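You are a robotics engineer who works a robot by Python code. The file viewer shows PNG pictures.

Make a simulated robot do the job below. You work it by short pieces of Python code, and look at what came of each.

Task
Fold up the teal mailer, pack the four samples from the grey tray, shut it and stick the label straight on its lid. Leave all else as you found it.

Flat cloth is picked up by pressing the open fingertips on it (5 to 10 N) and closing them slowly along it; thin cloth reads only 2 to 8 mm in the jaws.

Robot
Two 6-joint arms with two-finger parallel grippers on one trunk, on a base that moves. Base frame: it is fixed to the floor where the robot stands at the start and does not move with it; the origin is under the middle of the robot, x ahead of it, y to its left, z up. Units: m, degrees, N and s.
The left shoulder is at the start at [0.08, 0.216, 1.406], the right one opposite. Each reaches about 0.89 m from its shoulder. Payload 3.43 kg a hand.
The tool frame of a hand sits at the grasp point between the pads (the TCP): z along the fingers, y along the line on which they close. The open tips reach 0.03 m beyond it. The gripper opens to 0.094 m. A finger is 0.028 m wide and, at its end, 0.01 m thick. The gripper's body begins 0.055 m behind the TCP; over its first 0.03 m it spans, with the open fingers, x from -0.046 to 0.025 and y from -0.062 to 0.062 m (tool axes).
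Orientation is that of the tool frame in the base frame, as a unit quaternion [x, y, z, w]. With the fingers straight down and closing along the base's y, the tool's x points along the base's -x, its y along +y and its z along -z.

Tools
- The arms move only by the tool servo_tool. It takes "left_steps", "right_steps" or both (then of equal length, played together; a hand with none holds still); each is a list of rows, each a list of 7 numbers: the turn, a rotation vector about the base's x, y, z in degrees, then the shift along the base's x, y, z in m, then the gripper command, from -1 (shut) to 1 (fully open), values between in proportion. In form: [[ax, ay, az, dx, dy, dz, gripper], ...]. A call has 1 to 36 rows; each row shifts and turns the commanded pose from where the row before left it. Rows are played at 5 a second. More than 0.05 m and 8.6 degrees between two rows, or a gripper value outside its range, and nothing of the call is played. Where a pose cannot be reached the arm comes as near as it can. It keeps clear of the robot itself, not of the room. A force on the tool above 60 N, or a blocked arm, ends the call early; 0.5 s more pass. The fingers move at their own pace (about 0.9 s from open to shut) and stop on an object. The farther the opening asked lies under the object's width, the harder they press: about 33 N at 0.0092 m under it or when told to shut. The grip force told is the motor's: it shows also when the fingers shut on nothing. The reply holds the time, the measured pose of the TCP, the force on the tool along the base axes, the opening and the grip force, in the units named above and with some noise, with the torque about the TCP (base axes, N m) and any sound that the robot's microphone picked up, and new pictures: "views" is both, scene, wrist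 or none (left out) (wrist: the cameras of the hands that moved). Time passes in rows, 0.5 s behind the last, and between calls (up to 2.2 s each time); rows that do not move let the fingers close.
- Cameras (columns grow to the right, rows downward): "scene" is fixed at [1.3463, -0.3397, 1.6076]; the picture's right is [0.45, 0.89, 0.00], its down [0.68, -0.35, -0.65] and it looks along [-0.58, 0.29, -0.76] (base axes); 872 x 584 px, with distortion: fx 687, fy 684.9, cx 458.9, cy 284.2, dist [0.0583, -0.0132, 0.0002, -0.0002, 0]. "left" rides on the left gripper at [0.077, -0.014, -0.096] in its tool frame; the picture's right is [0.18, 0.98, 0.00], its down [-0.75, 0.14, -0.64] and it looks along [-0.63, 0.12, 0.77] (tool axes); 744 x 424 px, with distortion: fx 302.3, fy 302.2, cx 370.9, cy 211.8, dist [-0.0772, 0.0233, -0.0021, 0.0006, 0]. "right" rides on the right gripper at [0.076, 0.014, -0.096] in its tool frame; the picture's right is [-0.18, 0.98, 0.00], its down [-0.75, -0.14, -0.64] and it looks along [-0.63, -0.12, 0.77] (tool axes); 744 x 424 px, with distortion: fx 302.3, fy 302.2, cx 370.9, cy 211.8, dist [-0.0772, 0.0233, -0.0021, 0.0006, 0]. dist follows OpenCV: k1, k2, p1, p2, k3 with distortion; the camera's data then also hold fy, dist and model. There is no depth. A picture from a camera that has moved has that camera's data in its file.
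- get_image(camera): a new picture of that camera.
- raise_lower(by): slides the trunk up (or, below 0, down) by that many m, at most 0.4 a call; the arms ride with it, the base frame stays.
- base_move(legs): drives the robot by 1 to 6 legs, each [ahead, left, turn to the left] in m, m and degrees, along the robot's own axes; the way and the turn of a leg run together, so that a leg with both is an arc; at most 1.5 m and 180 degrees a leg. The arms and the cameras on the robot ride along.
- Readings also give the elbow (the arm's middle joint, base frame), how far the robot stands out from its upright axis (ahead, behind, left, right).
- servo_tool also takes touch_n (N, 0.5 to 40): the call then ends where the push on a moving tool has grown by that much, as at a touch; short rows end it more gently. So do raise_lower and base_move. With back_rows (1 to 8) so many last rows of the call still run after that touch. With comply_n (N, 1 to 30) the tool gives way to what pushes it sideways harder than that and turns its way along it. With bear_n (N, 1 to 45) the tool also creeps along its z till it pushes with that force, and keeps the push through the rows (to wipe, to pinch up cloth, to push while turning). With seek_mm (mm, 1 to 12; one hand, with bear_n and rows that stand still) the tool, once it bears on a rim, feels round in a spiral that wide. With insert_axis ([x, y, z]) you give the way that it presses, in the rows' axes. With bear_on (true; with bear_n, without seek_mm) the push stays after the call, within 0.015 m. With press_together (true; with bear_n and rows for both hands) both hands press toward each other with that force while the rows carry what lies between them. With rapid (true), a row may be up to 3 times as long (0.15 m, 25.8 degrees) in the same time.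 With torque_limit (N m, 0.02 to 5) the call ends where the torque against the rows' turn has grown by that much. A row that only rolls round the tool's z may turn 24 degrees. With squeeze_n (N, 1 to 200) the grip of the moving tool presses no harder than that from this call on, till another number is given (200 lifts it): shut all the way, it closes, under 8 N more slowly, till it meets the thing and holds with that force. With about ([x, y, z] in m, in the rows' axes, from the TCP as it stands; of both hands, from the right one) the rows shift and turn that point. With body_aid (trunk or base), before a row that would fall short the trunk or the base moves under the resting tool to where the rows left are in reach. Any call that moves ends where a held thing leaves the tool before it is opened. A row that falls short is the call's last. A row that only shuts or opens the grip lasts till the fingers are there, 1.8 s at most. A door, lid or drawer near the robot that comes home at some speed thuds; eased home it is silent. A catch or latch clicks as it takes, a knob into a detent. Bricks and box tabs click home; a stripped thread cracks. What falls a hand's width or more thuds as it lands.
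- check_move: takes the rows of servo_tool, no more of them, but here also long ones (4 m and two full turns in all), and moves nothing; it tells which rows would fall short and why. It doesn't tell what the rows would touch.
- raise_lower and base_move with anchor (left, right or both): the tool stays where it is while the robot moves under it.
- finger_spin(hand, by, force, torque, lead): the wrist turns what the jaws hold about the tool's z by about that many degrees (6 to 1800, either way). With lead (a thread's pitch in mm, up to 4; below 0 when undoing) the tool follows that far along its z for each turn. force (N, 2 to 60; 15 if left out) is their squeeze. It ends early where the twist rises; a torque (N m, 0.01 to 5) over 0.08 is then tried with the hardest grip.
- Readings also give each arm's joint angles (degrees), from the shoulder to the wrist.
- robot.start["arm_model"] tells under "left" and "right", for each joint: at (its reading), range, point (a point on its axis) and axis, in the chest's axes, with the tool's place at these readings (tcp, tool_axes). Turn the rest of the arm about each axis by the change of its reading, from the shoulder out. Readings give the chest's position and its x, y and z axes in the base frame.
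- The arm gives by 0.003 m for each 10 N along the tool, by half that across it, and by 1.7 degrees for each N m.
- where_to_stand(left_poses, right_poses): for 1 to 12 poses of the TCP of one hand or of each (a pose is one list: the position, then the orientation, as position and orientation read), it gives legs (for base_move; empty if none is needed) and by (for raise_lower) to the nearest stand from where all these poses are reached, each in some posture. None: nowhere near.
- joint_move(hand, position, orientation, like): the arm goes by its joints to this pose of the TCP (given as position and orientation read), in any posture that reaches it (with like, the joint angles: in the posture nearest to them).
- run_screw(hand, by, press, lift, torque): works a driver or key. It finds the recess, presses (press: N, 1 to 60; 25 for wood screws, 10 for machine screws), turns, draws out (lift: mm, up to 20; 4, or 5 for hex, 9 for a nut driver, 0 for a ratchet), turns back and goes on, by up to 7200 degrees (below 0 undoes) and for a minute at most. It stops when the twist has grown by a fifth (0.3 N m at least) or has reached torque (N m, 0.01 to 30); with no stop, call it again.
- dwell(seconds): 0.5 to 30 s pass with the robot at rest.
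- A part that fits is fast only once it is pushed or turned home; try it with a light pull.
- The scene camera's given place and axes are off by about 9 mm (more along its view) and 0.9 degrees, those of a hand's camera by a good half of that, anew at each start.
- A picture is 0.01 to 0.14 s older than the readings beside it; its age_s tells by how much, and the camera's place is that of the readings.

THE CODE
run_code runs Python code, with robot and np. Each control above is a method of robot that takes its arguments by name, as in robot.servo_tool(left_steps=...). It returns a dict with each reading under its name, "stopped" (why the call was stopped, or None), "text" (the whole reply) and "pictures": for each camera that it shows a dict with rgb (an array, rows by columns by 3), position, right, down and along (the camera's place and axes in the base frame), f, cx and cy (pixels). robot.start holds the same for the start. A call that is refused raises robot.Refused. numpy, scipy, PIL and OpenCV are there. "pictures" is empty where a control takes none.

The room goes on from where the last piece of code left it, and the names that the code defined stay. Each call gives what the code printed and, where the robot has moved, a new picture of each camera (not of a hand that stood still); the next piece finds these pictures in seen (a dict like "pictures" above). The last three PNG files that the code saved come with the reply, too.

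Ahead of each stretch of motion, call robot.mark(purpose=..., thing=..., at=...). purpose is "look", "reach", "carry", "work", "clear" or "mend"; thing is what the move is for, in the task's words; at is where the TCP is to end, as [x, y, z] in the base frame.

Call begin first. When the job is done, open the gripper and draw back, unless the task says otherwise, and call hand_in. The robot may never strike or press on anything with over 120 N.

Request:
begin()

```text
The code runs in /workdir/runs/start0.
time_s: 0.0
left_position: [0.4777, 0.1658, 0.9508]
left_orientation: [0.0, 1.0, 0.0, 0.0]
left_ft_force: [-0.4, 0.4, -0.4]
left_moment: [0.01, 0.02, 0.02]
left_gripper_width: 0.0939
left_finger_force: 0.1
left_joint angles: [-7.0, 9.8, 0.0, 105.3, 0.0, -115.0, 7.0]
left_elbow: [0.1768, 0.2026, 1.0577]
right_position: [0.4804, -0.3644, 0.9574]
right_orientation: [0.0, 1.0, 0.0, 0.0]
right_ft_force: [-0.4, 0.6, -0.2]
right_moment: [0.01, -0.02, -0.01]
right_gripper_width: 0.0939
right_finger_force: 0.0
right_joint angles: [20.4, 13.9, 0.0, 101.0, 0.0, -114.9, -20.4]
right_elbow: [0.1954, -0.2601, 1.0633]
trunk travel left (down, up): [-0.737, 0.103]
robot x, y, heading: [-0.001, 0.0021, -0.1]
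stands out: [0.531, 0.332, 0.304, 0.427]
chest position: [0.0009, 0.0003, 1.4053]
chest axes: [[1.0, 0.0, -0.0002], [0.0, 1.0, 0.0], [0.0002, 0.0, 1.0]]
at 0 s; pictures: scene, right, left
```

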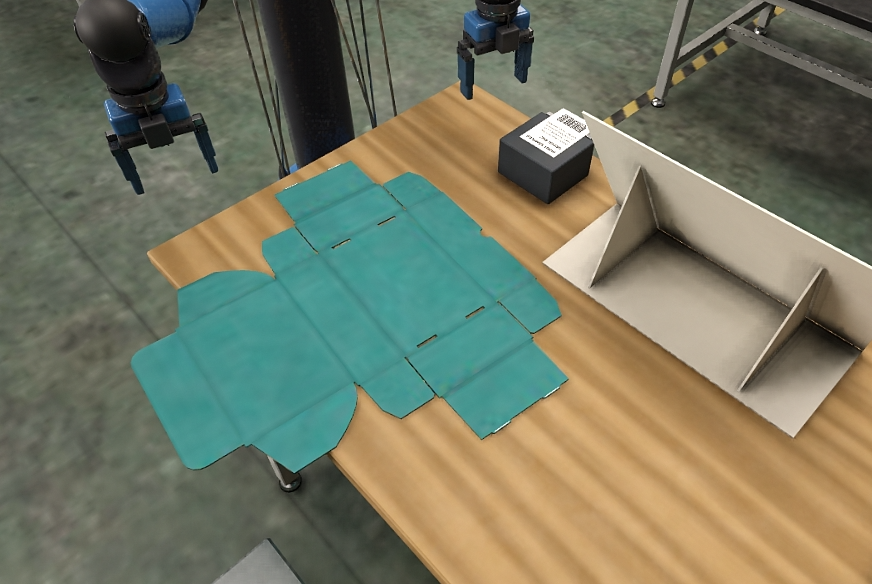

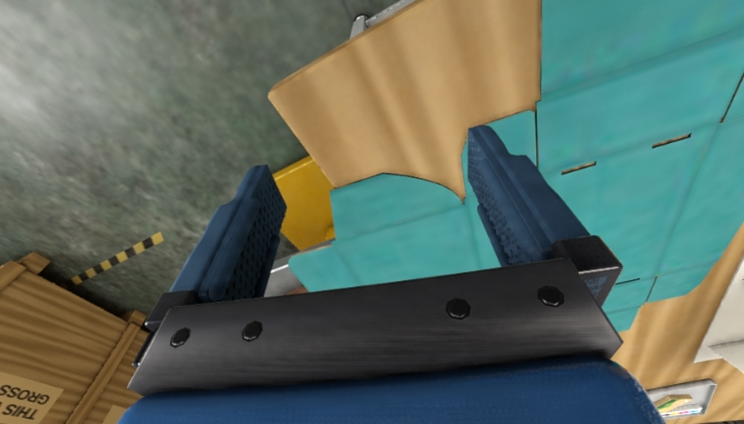

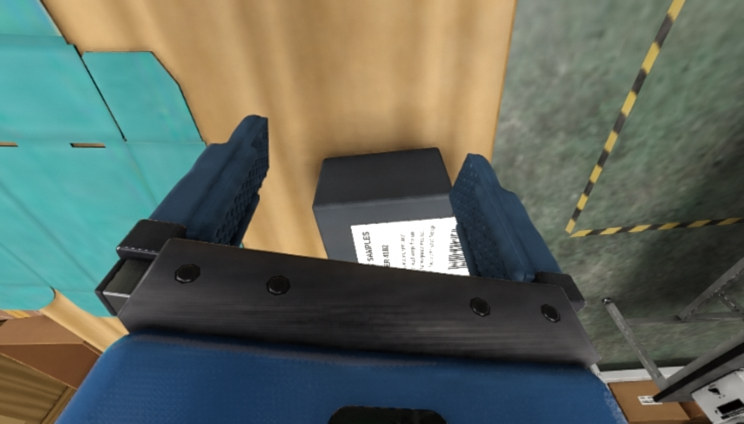

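```python
import cv2, os, json
from PIL import Image
print(robot.start.keys())
print(robot.start['text'] if 'text' in robot.start else '')
for k,v in robot.start['pictures'].items():
    print(k,{a:(b if a!='rgb' else b.shape) for a,b in v.items()})
print(robot.start['arm_model'])
im=robot.start['pictures']['scene']['rgb']
Image.fromarray(im).resize((1744,1168),Image.LANCZOS).save('scene2.png')
print(os.getcwd())
```

```text
dict_keys(['stopped', 'text', 'time_s', 'left_position', 'left_orientation', 'left_ft_force', 'left_moment', 'left_gripper_width', 'left_finger_force', 'left_joint angles', 'left_elbow', 'right_position', 'right_orientation', 'right_ft_force', 'right_moment', 'right_gripper_width', 'right_finger_force', 'right_joint angles', 'right_elbow', 'trunk travel left (down, up)', 'robot x, y, heading', 'stands out', 'chest position', 'chest axes', 'pictures', 'arm_model'])
time_s: 0.0
left_position: [0.4777, 0.1658, 0.9508]
left_orientation: [0.0, 1.0, 0.0, 0.0]
left_ft_force: [-0.4, 0.4, -0.4]
left_moment: [0.01, 0.02, 0.02]
left_gripper_width: 0.0939
left_finger_force: 0.1
left_joint angles: [-7.0, 9.8, 0.0, 105.3, 0.0, -115.0, 7.0]
left_elbow: [0.1768, 0.2026, 1.0577]
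right_position: [0.4804, -0.3644, 0.9574]
right_orientation: [0.0, 1.0, 0.0, 0.0]
right_ft_force: [-0.4, 0.6, -0.2]
right_moment: [0.01, -0.02, -0.01]
right_gripper_width: 0.0939
right_finger_force: 0.0
right_joint angles: [20.4, 13.9, 0.0, 101.0, 0.0, -114.9, -20.4]
right_elbow: [0.1954, -0.2601, 1.0633]
trunk travel left (down, up): [-0.737, 0.103]
robot x, y, heading: [-0.001, 0.0021, -0.1]
stands out: [0.531, 0.332, 0.304, 0.427]
chest position: [0.0009, 0.0003, 1.4053]
chest axes: [[1.0, 0.0, -0.0002], [0.0, 1.0, 0.0], [0.0002, 0.0, 1.0]]
scene {'position': array([ 1.3463, -0.3397,  1.6076]), 'right': array([0.4536, 0.8912, 0.    ]), 'down': array([ 0.6793, -0.3457, -0.6473]), 'along': array([-0.5769,  0.2936, -0.7622]), 'f': 687.0, 'cx': 458.9, 'cy': 284.2, 'fy': 684.9, 'dist': array([ 0.0583, -0.0132,  0.0002, -0.0002,  0.    ]), 'model': 'radial', 'age_s': 0.075, 'rgb': (584, 872, 3)}
right {'position': array([ 0.402 , -0.3508,  1.0527]), 'right': array([ 1.841e-01,  9.829e-01, -6.000e-04]), 'down': array([ 0.754 , -0.1409,  0.6416]), 'along': array([ 0.6306, -0.1185, -0.7671]), 'f': 302.3, 'cx': 370.9, 'cy': 211.8, 'fy': 302.2, 'dist': array([-0.0772,  0.0233, -0.0021,  0.0006,  0.    ]), 'model': 'radial', 'age_s': 0.016, 'rgb': (424, 744, 3)}
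left {'position': array([0.4017, 0.1517, 1.0473]), 'right': array([-1.826e-01,  9.832e-01,  9.000e-04]), 'down': array([0.7544, 0.1396, 0.6414]), 'along': array([ 0.6306,  0.1178, -0.7671]), 'f': 302.3, 'cx': 370.9, 'cy': 211.8, 'fy': 302.2, 'dist': array([-0.0772,  0.0233, -0.0021,  0.0006,  0.    ]), 'model': 'radial', 'age_s': 0.032, 'rgb': (424, 744, 3)}
{'left': {'at': [-7.04, 9.75, 0.0, 105.26, 0.0, -115.01, 7.04], 'range': [[-107.0, 107.0], [-66.0, 124.0], [0.0, 0.0], [2.0, 147.0], [-164.0, 164.0], [-115.0, 115.0], [-172.0, 172.0]], 'point': [[0.0797, 0.2157, 0.1021], [0.0797, 0.2157, 0.0002], [0.098, 0.2134, -0.1069], [0.1769, 0.2037, -0.3507], [0.2838, 0.1905, -0.3413], [0.478, 0.1665, -0.2499], [0.478, 0.1665, -0.3199]], 'axis': [[-0.0002, 0.0, 1.0], [-0.1226, -0.9925, 0.0], [0.0, 0.0, 0.0], [-0.1226, -0.9925, 0.0], [-0.8993, 0.1111, -0.4229], [-0.1226, -0.9925, 0.0], [-0.0002, 0.0, 1.0]], 'slides': [False, False, False, False, False, False, False], 'tcp': [0.4781, 0.1665, -0.4549], 'tool_axes': [[-1.0, 0.0001, -0.0002], [0.0001, 1.0, 0.0], [0.0002, 0.0, -1.0]]}, 'right': {'at': [20.42, 13.9, 0.0, 101.0, 0.0, -114.9, -20.43], 'range': [[-107.0, 107.0], [-66.0, 124.0], [0.0, 0.0], [2.0, 147.0], [-164.0, 164.0], [-115.0, 115.0], [-172.0, 172.0]], 'point': [[0.0797, -0.2156, 0.1021], [0.0797, -0.2156, 0.0002], [0.1042, -0.2247, -0.1053], [0.1951, -0.2585, -0.3427], [0.296, -0.2961, -0.3334], [0.4796, -0.3645, -0.2425], [0.4796, -0.3645, -0.3125]], 'axis': [[0.0002, 0.0, -1.0], [-0.349, -0.9371, 0.0], [0.0, 0.0, 0.0], [-0.349, -0.9371, 0.0], [0.8499, -0.3165, 0.4212], [-0.349, -0.9371, 0.0], [0.0001, -0.0001, -1.0]], 'slides': [False, False, False, False, False, False, False], 'tcp': [0.4796, -0.3645, -0.4475], 'tool_axes': [[-1.0, 0.0, -0.0001], [0.0, 1.0, -0.0001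], [0.0001, -0.0001, -1.0]]}}
/workdir/runs/start0
at 0 s; pictures: scene2.png
```

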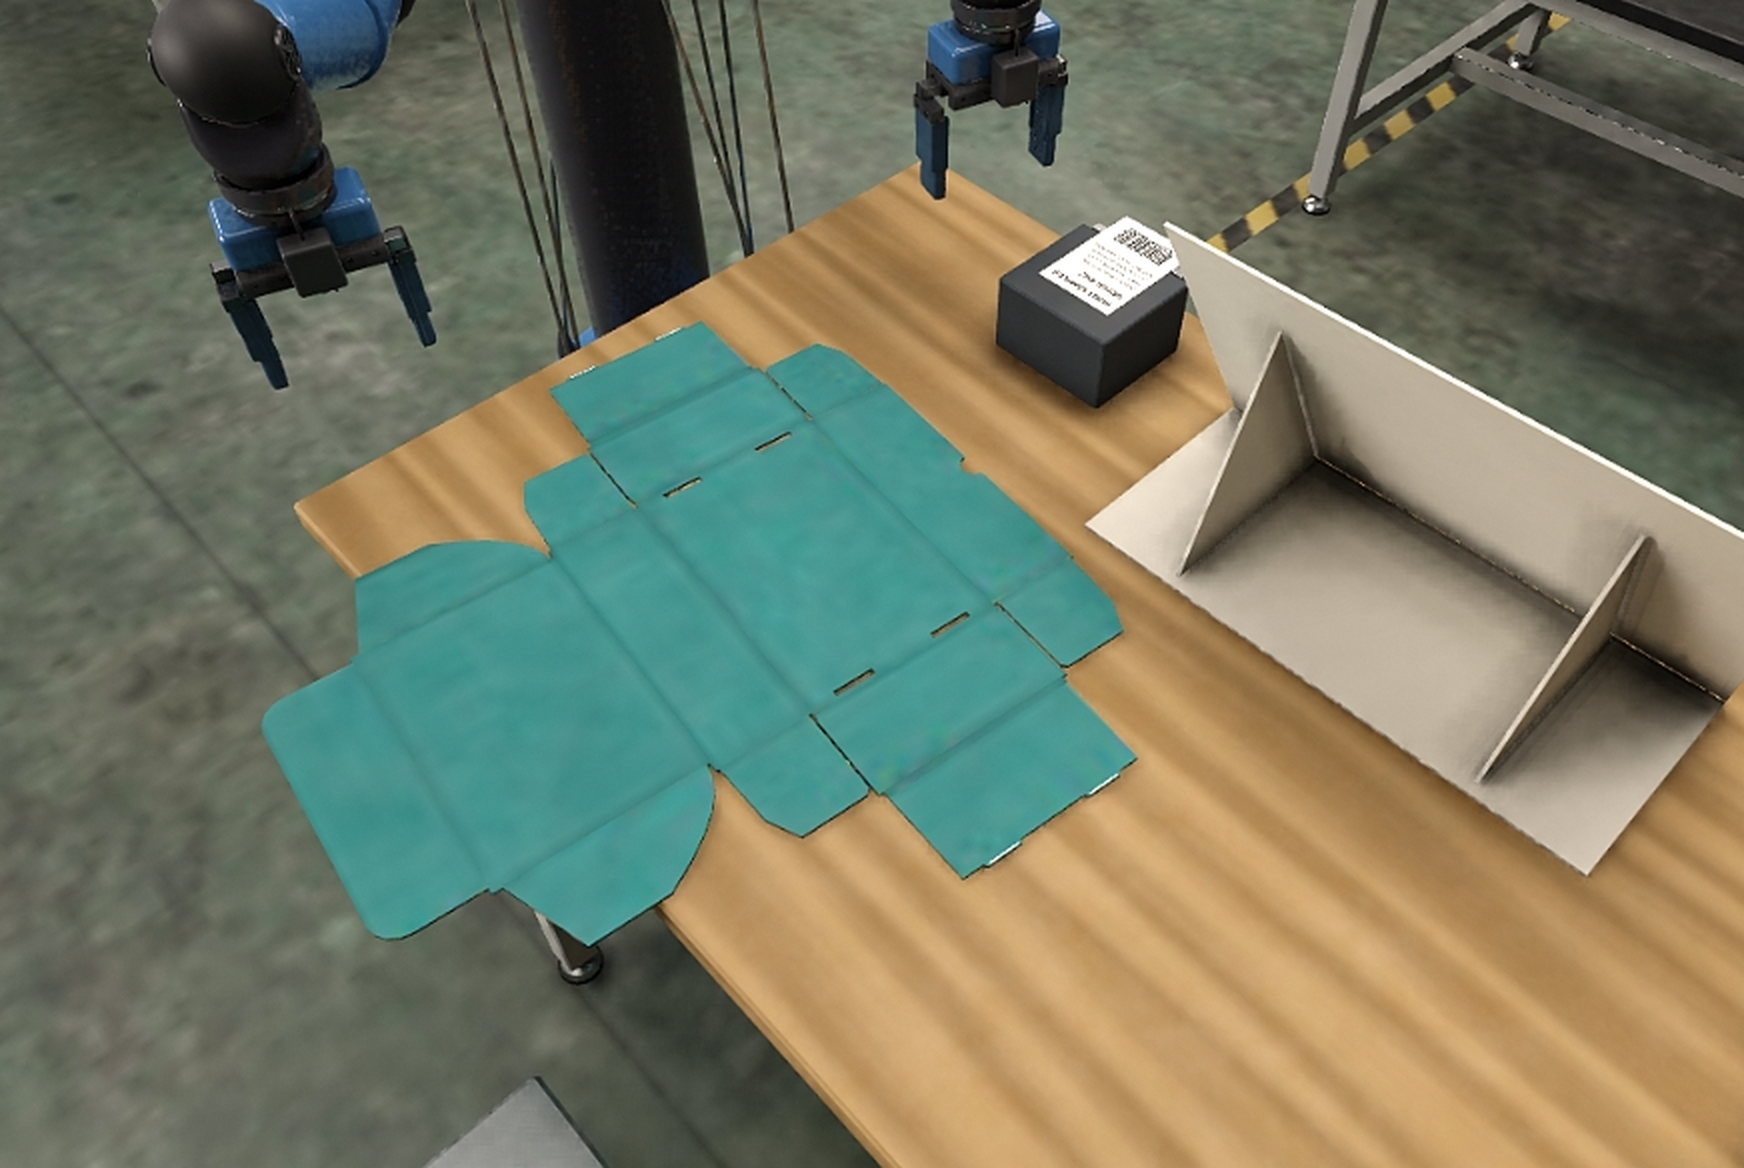

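```python
from scipy.spatial.transform import Rotation as R
def Kd(c):
    return np.array([[c['f'],0,c['cx']],[0,c.get('fy',c['f']),c['cy']],[0,0,1.]]), np.array(c['dist'],float)
def ray(c,uv):
    K,d=Kd(c)
    p=cv2.undistortPointsIter(np.array([[uv]],float),K,d,None,None,(3,100,1e-9))[0,0]
    v=p[0]*np.array(c['right'])+p[1]*np.array(c['down'])+np.array(c['along'])
    return np.array(c['position'],float), v/np.linalg.norm(v)
def onz(c,uv,z):
    o,v=ray(c,uv); return o+v*(z-o[2])/v[2]
def onplane(c,uv,p,n):
    o,v=ray(c,uv); n=np.array(n,float); return o+v*np.dot(np.array(p)-o,n)/np.dot(v,n)
def proj(c,P):
    P=np.atleast_2d(np.array(P,float))-np.array(c['position'])
    M=np.array([c['right'],c['down'],c['along']])
    Q=P@M.T
    K,d=Kd(c)
    uv,_=cv2.projectPoints(Q.reshape(-1,1,3),np.zeros(3),np.zeros(3),K,d)
    return uv.reshape(-1,2)
def tri(*obs):
    A=np.zeros((3,3));b=np.zeros(3)
    rs=[ray(c,uv) for c,uv in obs]
    for o,v in rs:
        M=np.eye(3)-np.outer(v,v);A+=M;b+=M@o
    p=np.linalg.solve(A,b)
    return p,[float(np.linalg.norm((np.eye(3)-np.outer(v,v))@(p-o))) for o,v in rs]
def crop(c,box,s,name,grid=True):
    im=c['rgb'] if isinstance(c,dict) else c
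    x0,y0,x1,y1=box
    sub=im[y0:y1,x0:x1]
    big=cv2.resize(sub,None,fx=s,fy=s,interpolation=cv2.INTER_CUBIC).copy()
    if grid:
        step=10 if s>=6 else (20 if s>=3.5 else 50)
        for x in range((x0//step+1)*step,x1,step):
            X=int((x-x0+.5)*s); cv2.line(big,(X,0),(X,8),(255,0,0),1); cv2.putText(big,str(x),(X-12,20),0,0.4,(255,0,0),1)
        for y in range((y0//step+1)*step,y1,step):
            Y=int((y-y0+.5)*s); cv2.line(big,(0,Y),(8,Y),(255,0,0),1); cv2.putText(big,str(y),(10,Y+4),0,0.4,(255,0,0),1)
    Image.fromarray(big).save(name)
    return big
np.set_printoptions(precision=4,suppress=True,linewidth=150)
S0=robot.start['pictures']
crop(S0['right'],(0,0,744,424),2.4,'r.png')
crop(S0['left'],(0,0,744,424),2.4,'l.png')
crop(S0['right'],(600,330,744,424),8,'r2.png')
```

```text
at 0 s; pictures: r.png, l.png, r2.png
```

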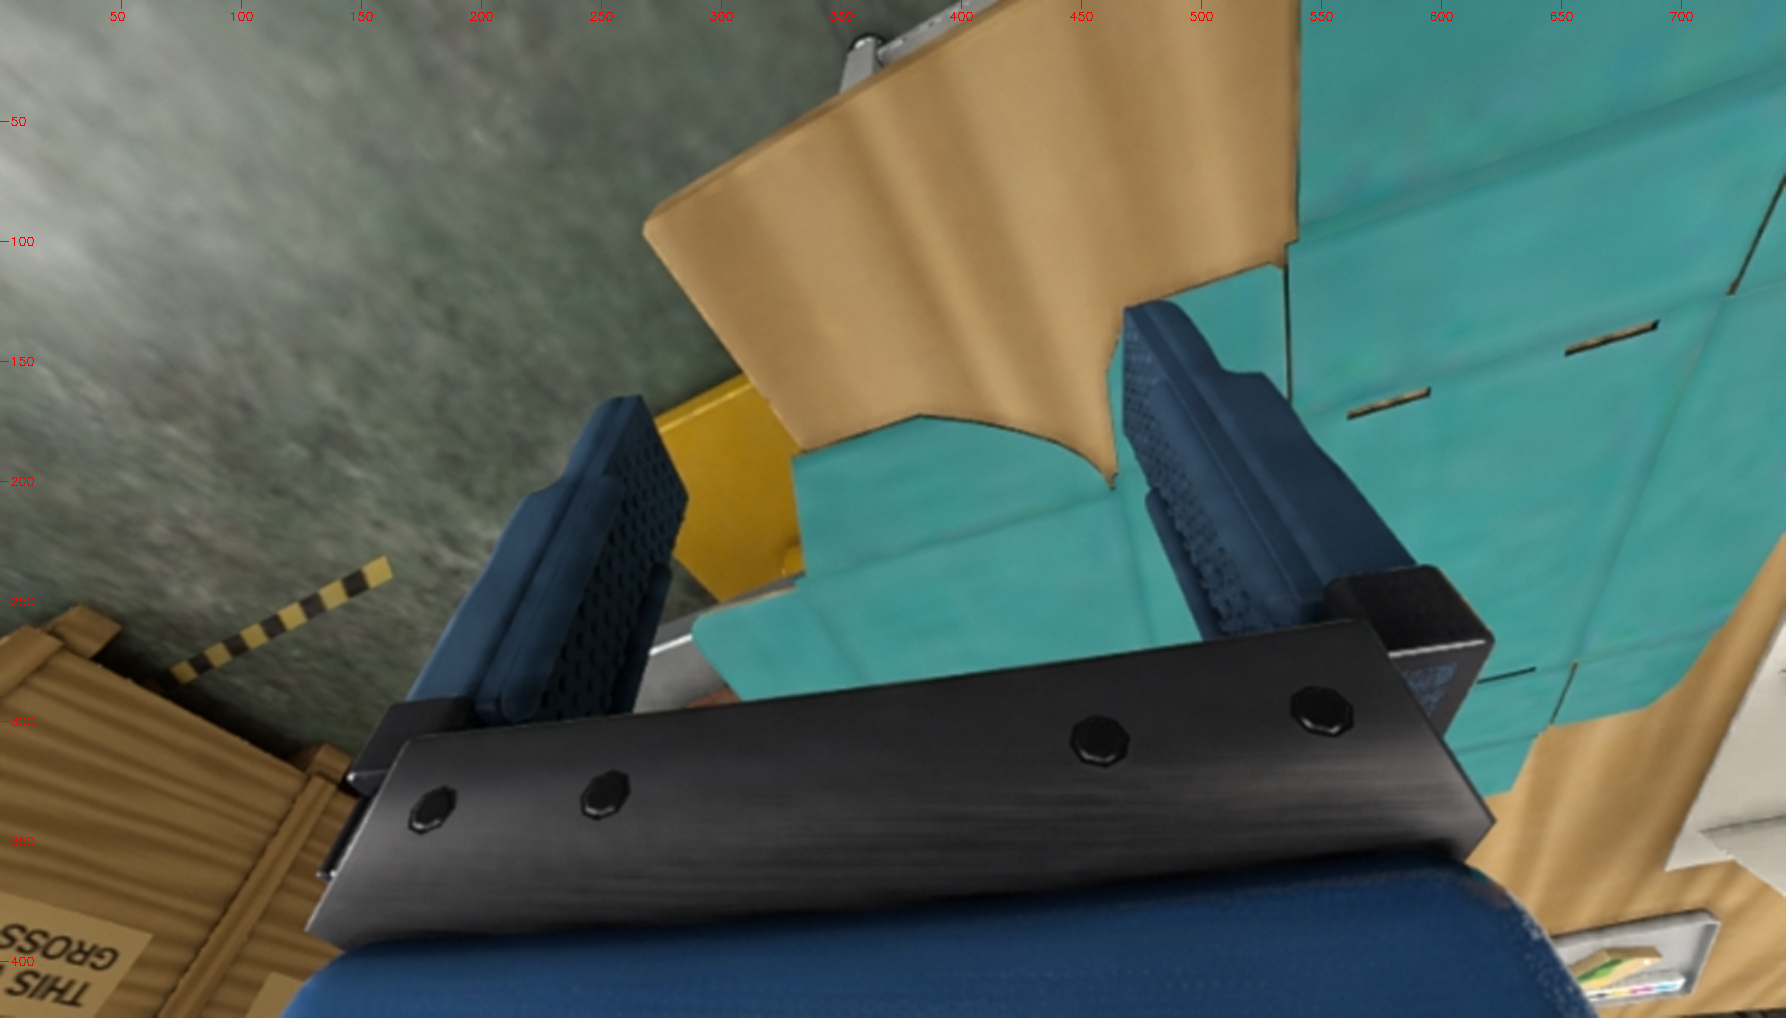

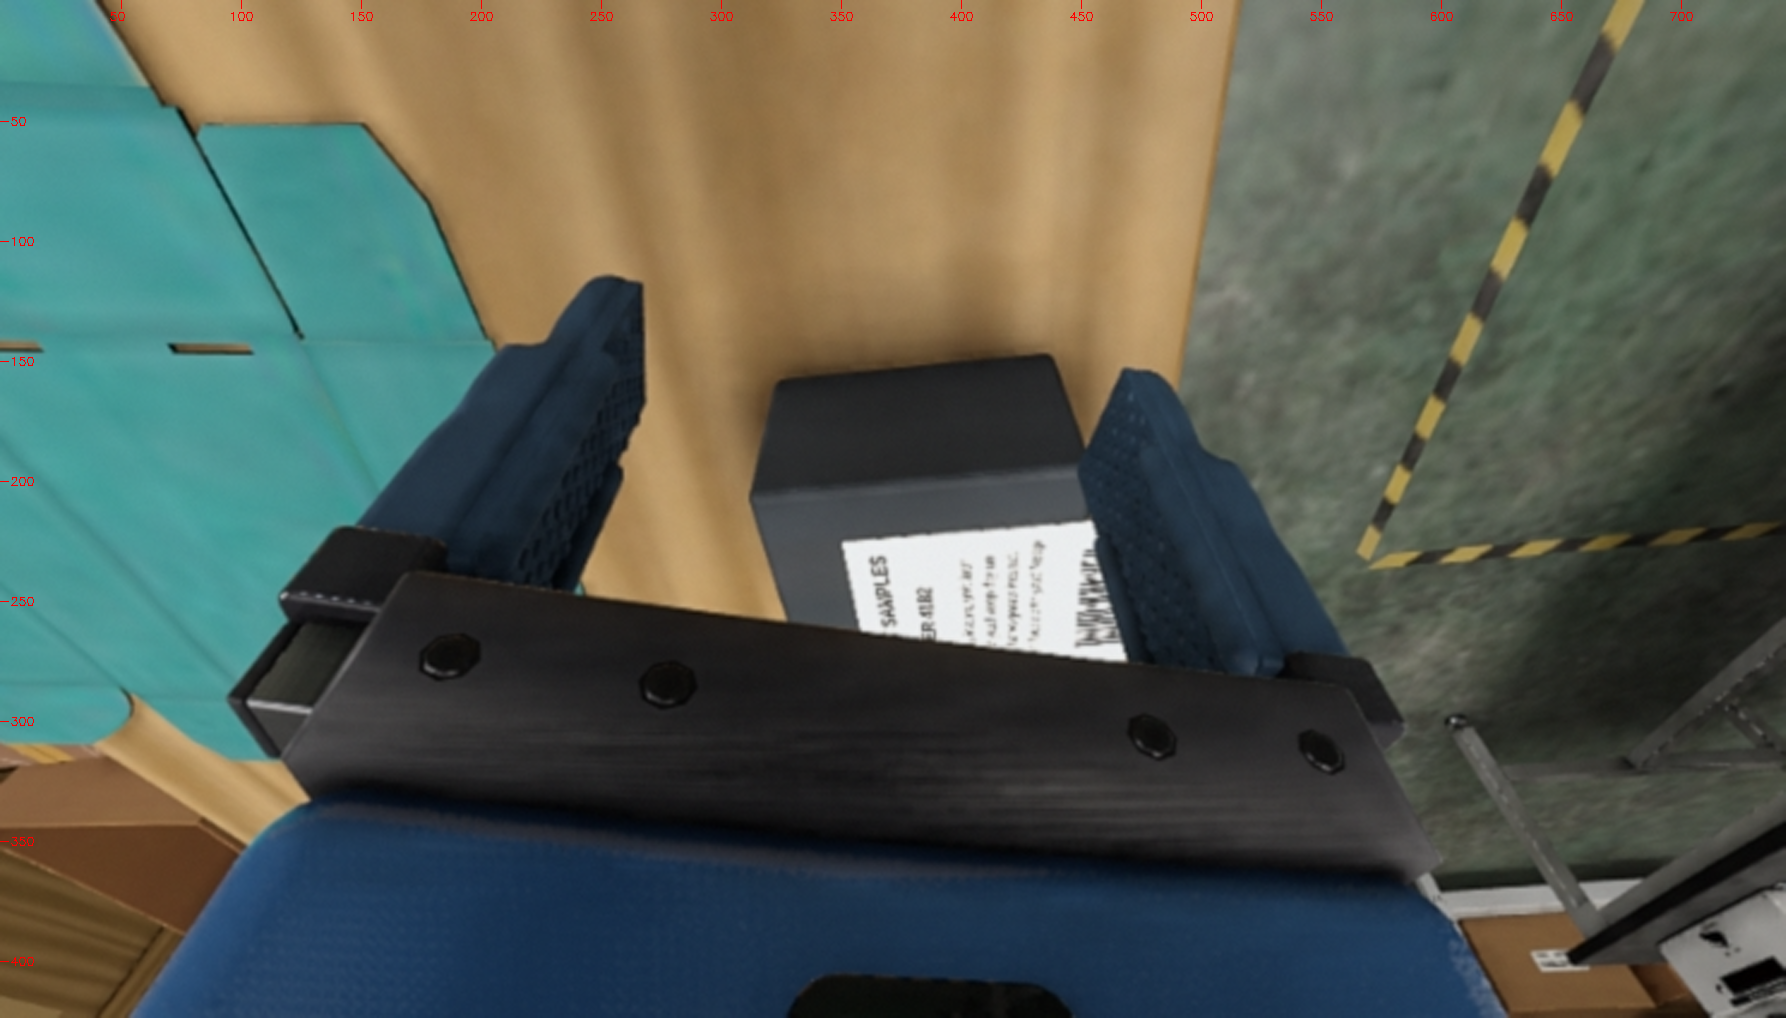

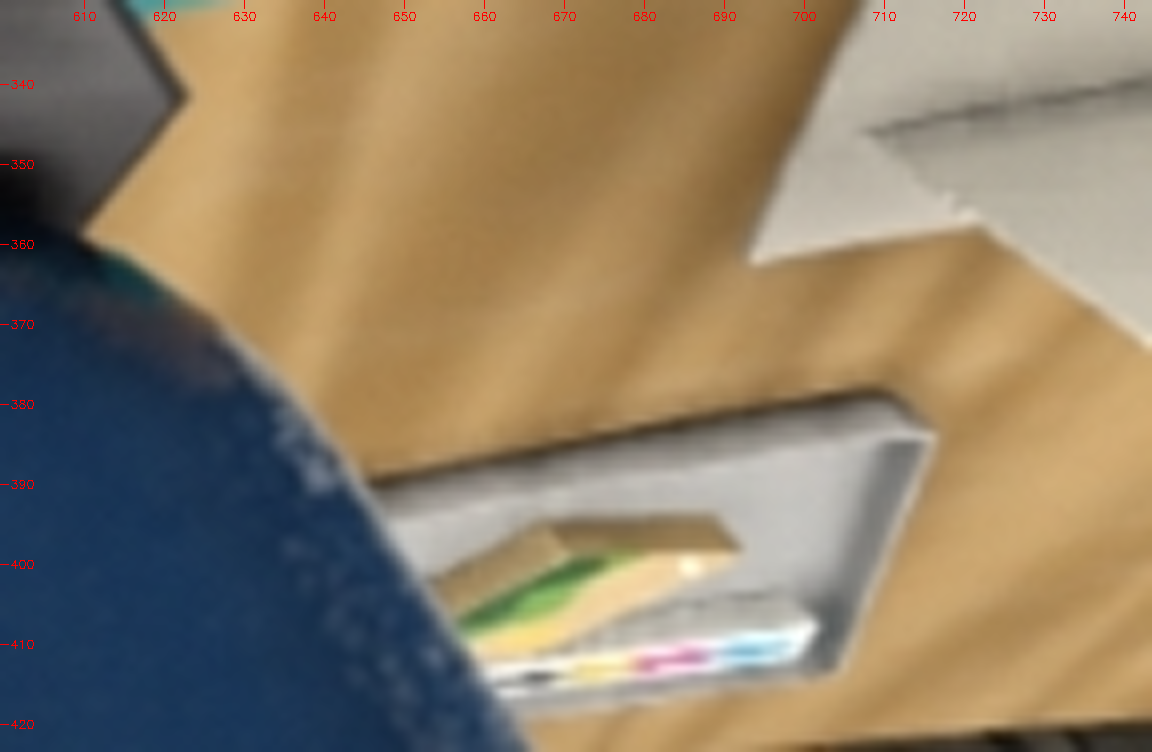

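```python
sc,rc,lc=S0['scene'],S0['right'],S0['left']
print(tri((sc,(341,243.4)),(rc,(578,167.5))))
print(tri((sc,(386.1,220.3)),(rc,(671,140))))
print(tri((sc,(386.1,220.3)),(lc,(87.5,144.5))))
print(tri((rc,(671,140)),(lc,(87.5,144.5))))
print(tri((sc,(147,253.5)),(rc,(267,96))))
def topview(c,z,xr,yr,res,name=None,grid=0.05):
    xs=np.arange(xr[1],xr[0],-res); ys=np.arange(yr[1],yr[0],-res)
    X,Y=np.meshgrid(xs,ys,indexing='ij')
    P=np.stack([X.ravel(),Y.ravel(),np.full(X.size,z)],1)-np.array(c['position'])
    Q=P@np.array([c['right'],c['down'],c['along']]).T
    x=Q[:,0]/Q[:,2];y=Q[:,1]/Q[:,2];r2=x*x+y*y
    k1,k2,p1,p2,k3=c['dist']
    f=1+k1*r2+k2*r2*r2+k3*r2**3
    u=c['f']*(x*f+2*p1*x*y+p2*(r2+2*x*x))+c['cx']; v=c['fy']*(y*f+p1*(r2+2*y*y)+2*p2*x*y)+c['cy']
    bad=(Q[:,2]<=0.01)|(r2>(3.5 if c['f']<400 else 1.2)); u[bad]=-10;v[bad]=-10
    out=cv2.remap(c['rgb'],u.reshape(X.shape).astype(np.float32),v.reshape(X.shape).astype(np.float32),cv2.INTER_CUBIC).copy()
    if grid:
        ov=out.copy()
        for gx in np.arange(np.ceil(xr[0]/grid)*grid,xr[1],grid):
            r=int(round((xr[1]-gx)/res)); cv2.line(ov,(0,r),(out.shape[1],r),(255,255,255),1)
        for gy in np.arange(np.ceil(yr[0]/grid)*grid,yr[1],grid):
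            r=int(round((yr[1]-gy)/res)); cv2.line(ov,(r,0),(r,out.shape[0]),(255,255,255),1)
        out=cv2.addWeighted(ov,.25,out,.75,0)
        for gx in np.arange(np.ceil(xr[0]/grid)*grid,xr[1],grid):
            r=int(round((xr[1]-gx)/res)); cv2.putText(out,'%.2f'%gx,(2,r-2),0,0.4,(255,0,0),1)
        for gy in np.arange(np.ceil(yr[0]/grid)*grid,yr[1],grid):
            r=int(round((yr[1]-gy)/res)); cv2.putText(out,'%.2f'%gy,(r+2,12),0,0.4,(255,0,0),1)
    if name: Image.fromarray(out).save(name)
    return out
```

```text
(array([ 0.5855, -0.1707,  0.8089]), [0.009595537273884774, 0.009595537273884769])
(array([ 0.5709, -0.0858,  0.8075]), [0.010482953195906353, 0.010482953195906215])
(array([ 0.5653, -0.0772,  0.8113]), [0.0002324205648967846, 0.00023242056489678598])
(array([ 0.5755, -0.0908,  0.7981]), [0.0009409746754515836, 0.0009409746754517913])
(array([ 0.4665, -0.4423,  0.8135]), [0.0041747601700117265, 0.004174760170011623])
at 0 s; pictures: none, as the robot has not moved
```

```python
topview(sc,0.803,(0.3,1.4),(-0.65,0.55),0.001,'t1.png')
topview(rc,0.803,(0.3,2.0),(-0.65,0.55),0.0014,'t2.png')
topview(lc,0.803,(0.3,1.4),(-0.65,0.55),0.001,'t3.png');
```

```text
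at 0 s; pictures: t1.png, t2.png, t3.png
```

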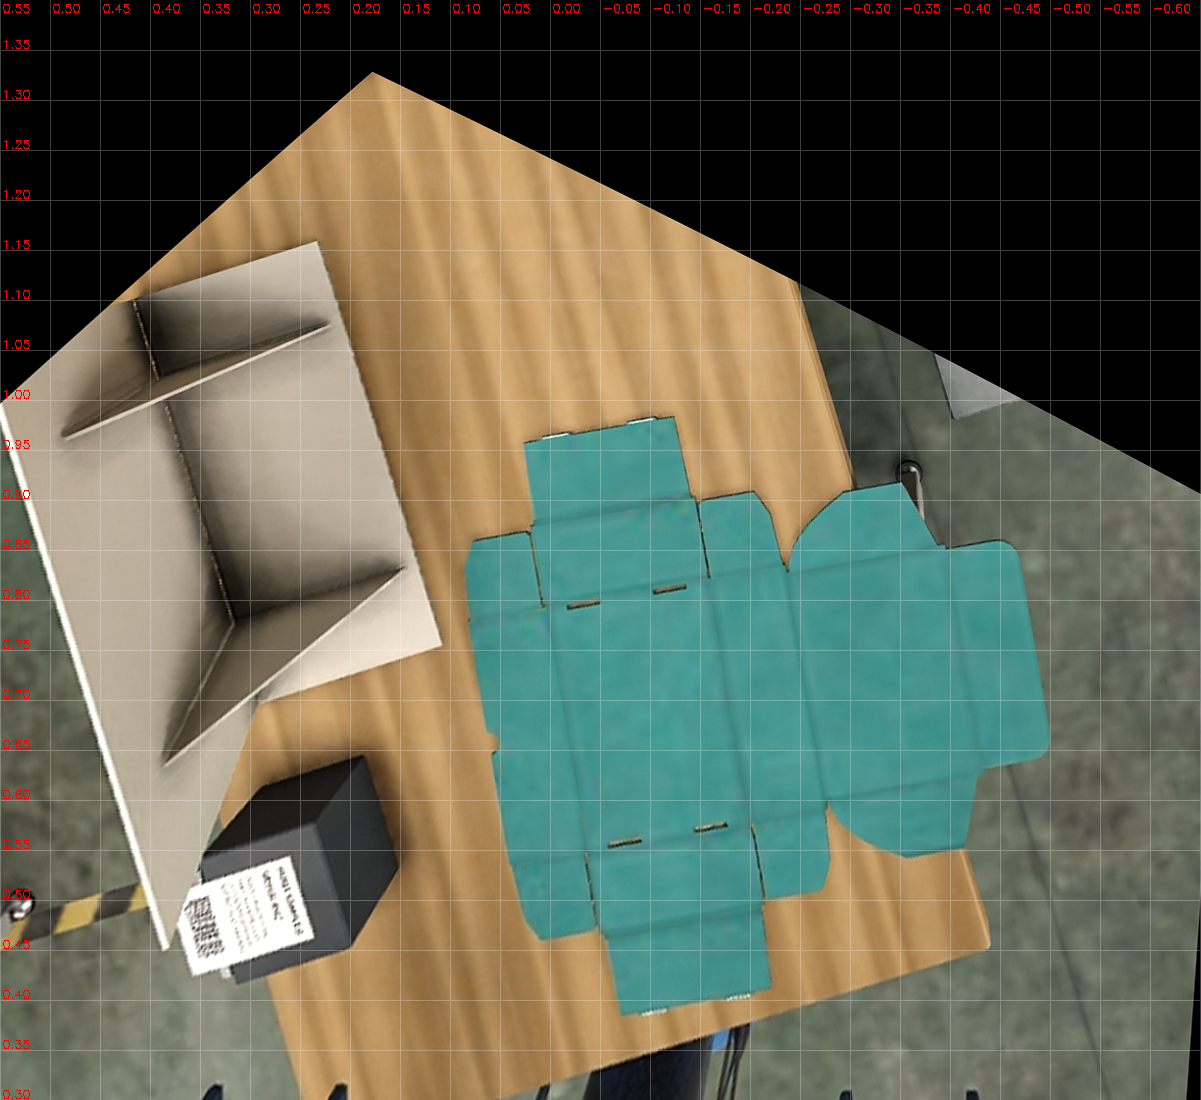

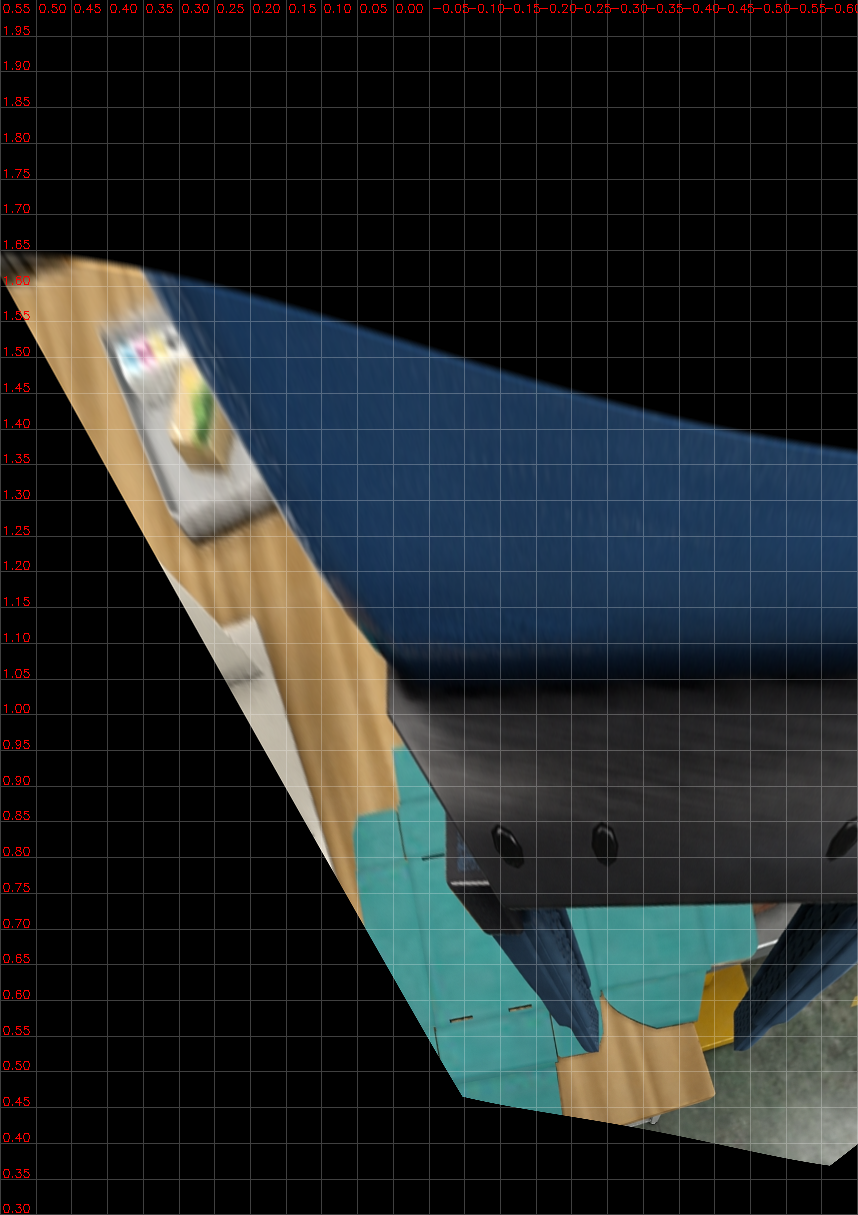

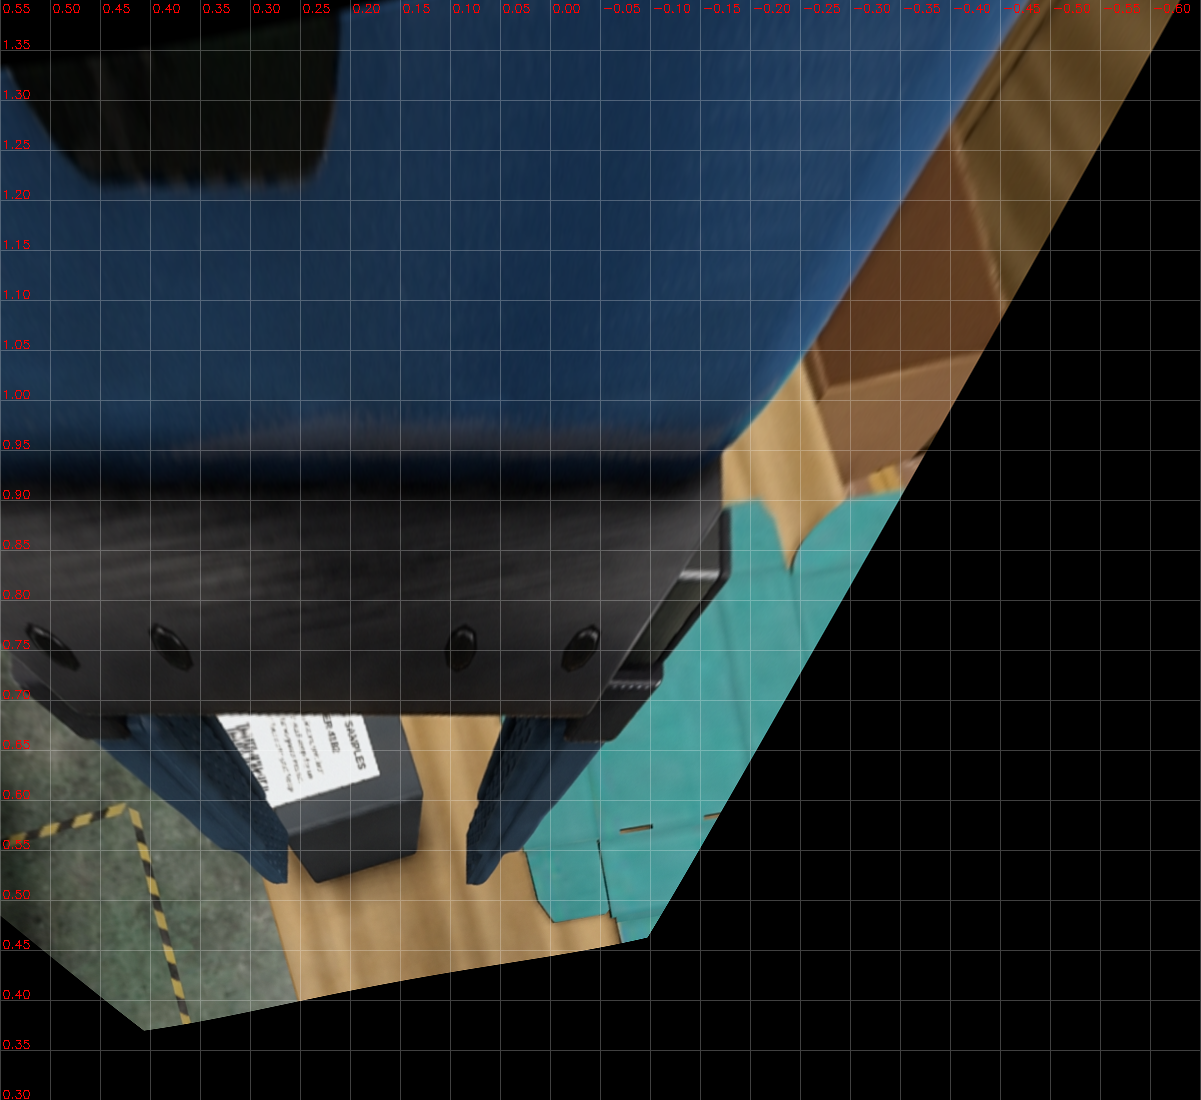

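```python
def avg_image(cam,n=6):
    ps=[robot.get_image(camera=cam)['pictures'][cam] for i in range(n)]
    c=dict(ps[-1]); c['rgb']=np.mean([p['rgb'].astype(float) for p in ps],0).round().astype(np.uint8)
    for k in ('position','right','down','along'): c[k]=np.mean([p[k] for p in ps],0)
    return c
sc=avg_image('scene'); rc=avg_image('right'); lc=avg_image('left')
print(rc['position'],lc['position'])
crop(sc,(250,150,490,300),7,'a.png')
crop(sc,(340,270,580,450),7,'b.png')
crop(sc,(120,250,380,480),6,'c.png');
```

```text
[ 0.402  -0.3508  1.0527] [0.4017 0.1517 1.0473]
at 0 s; pictures: a.png, b.png, c.png
```

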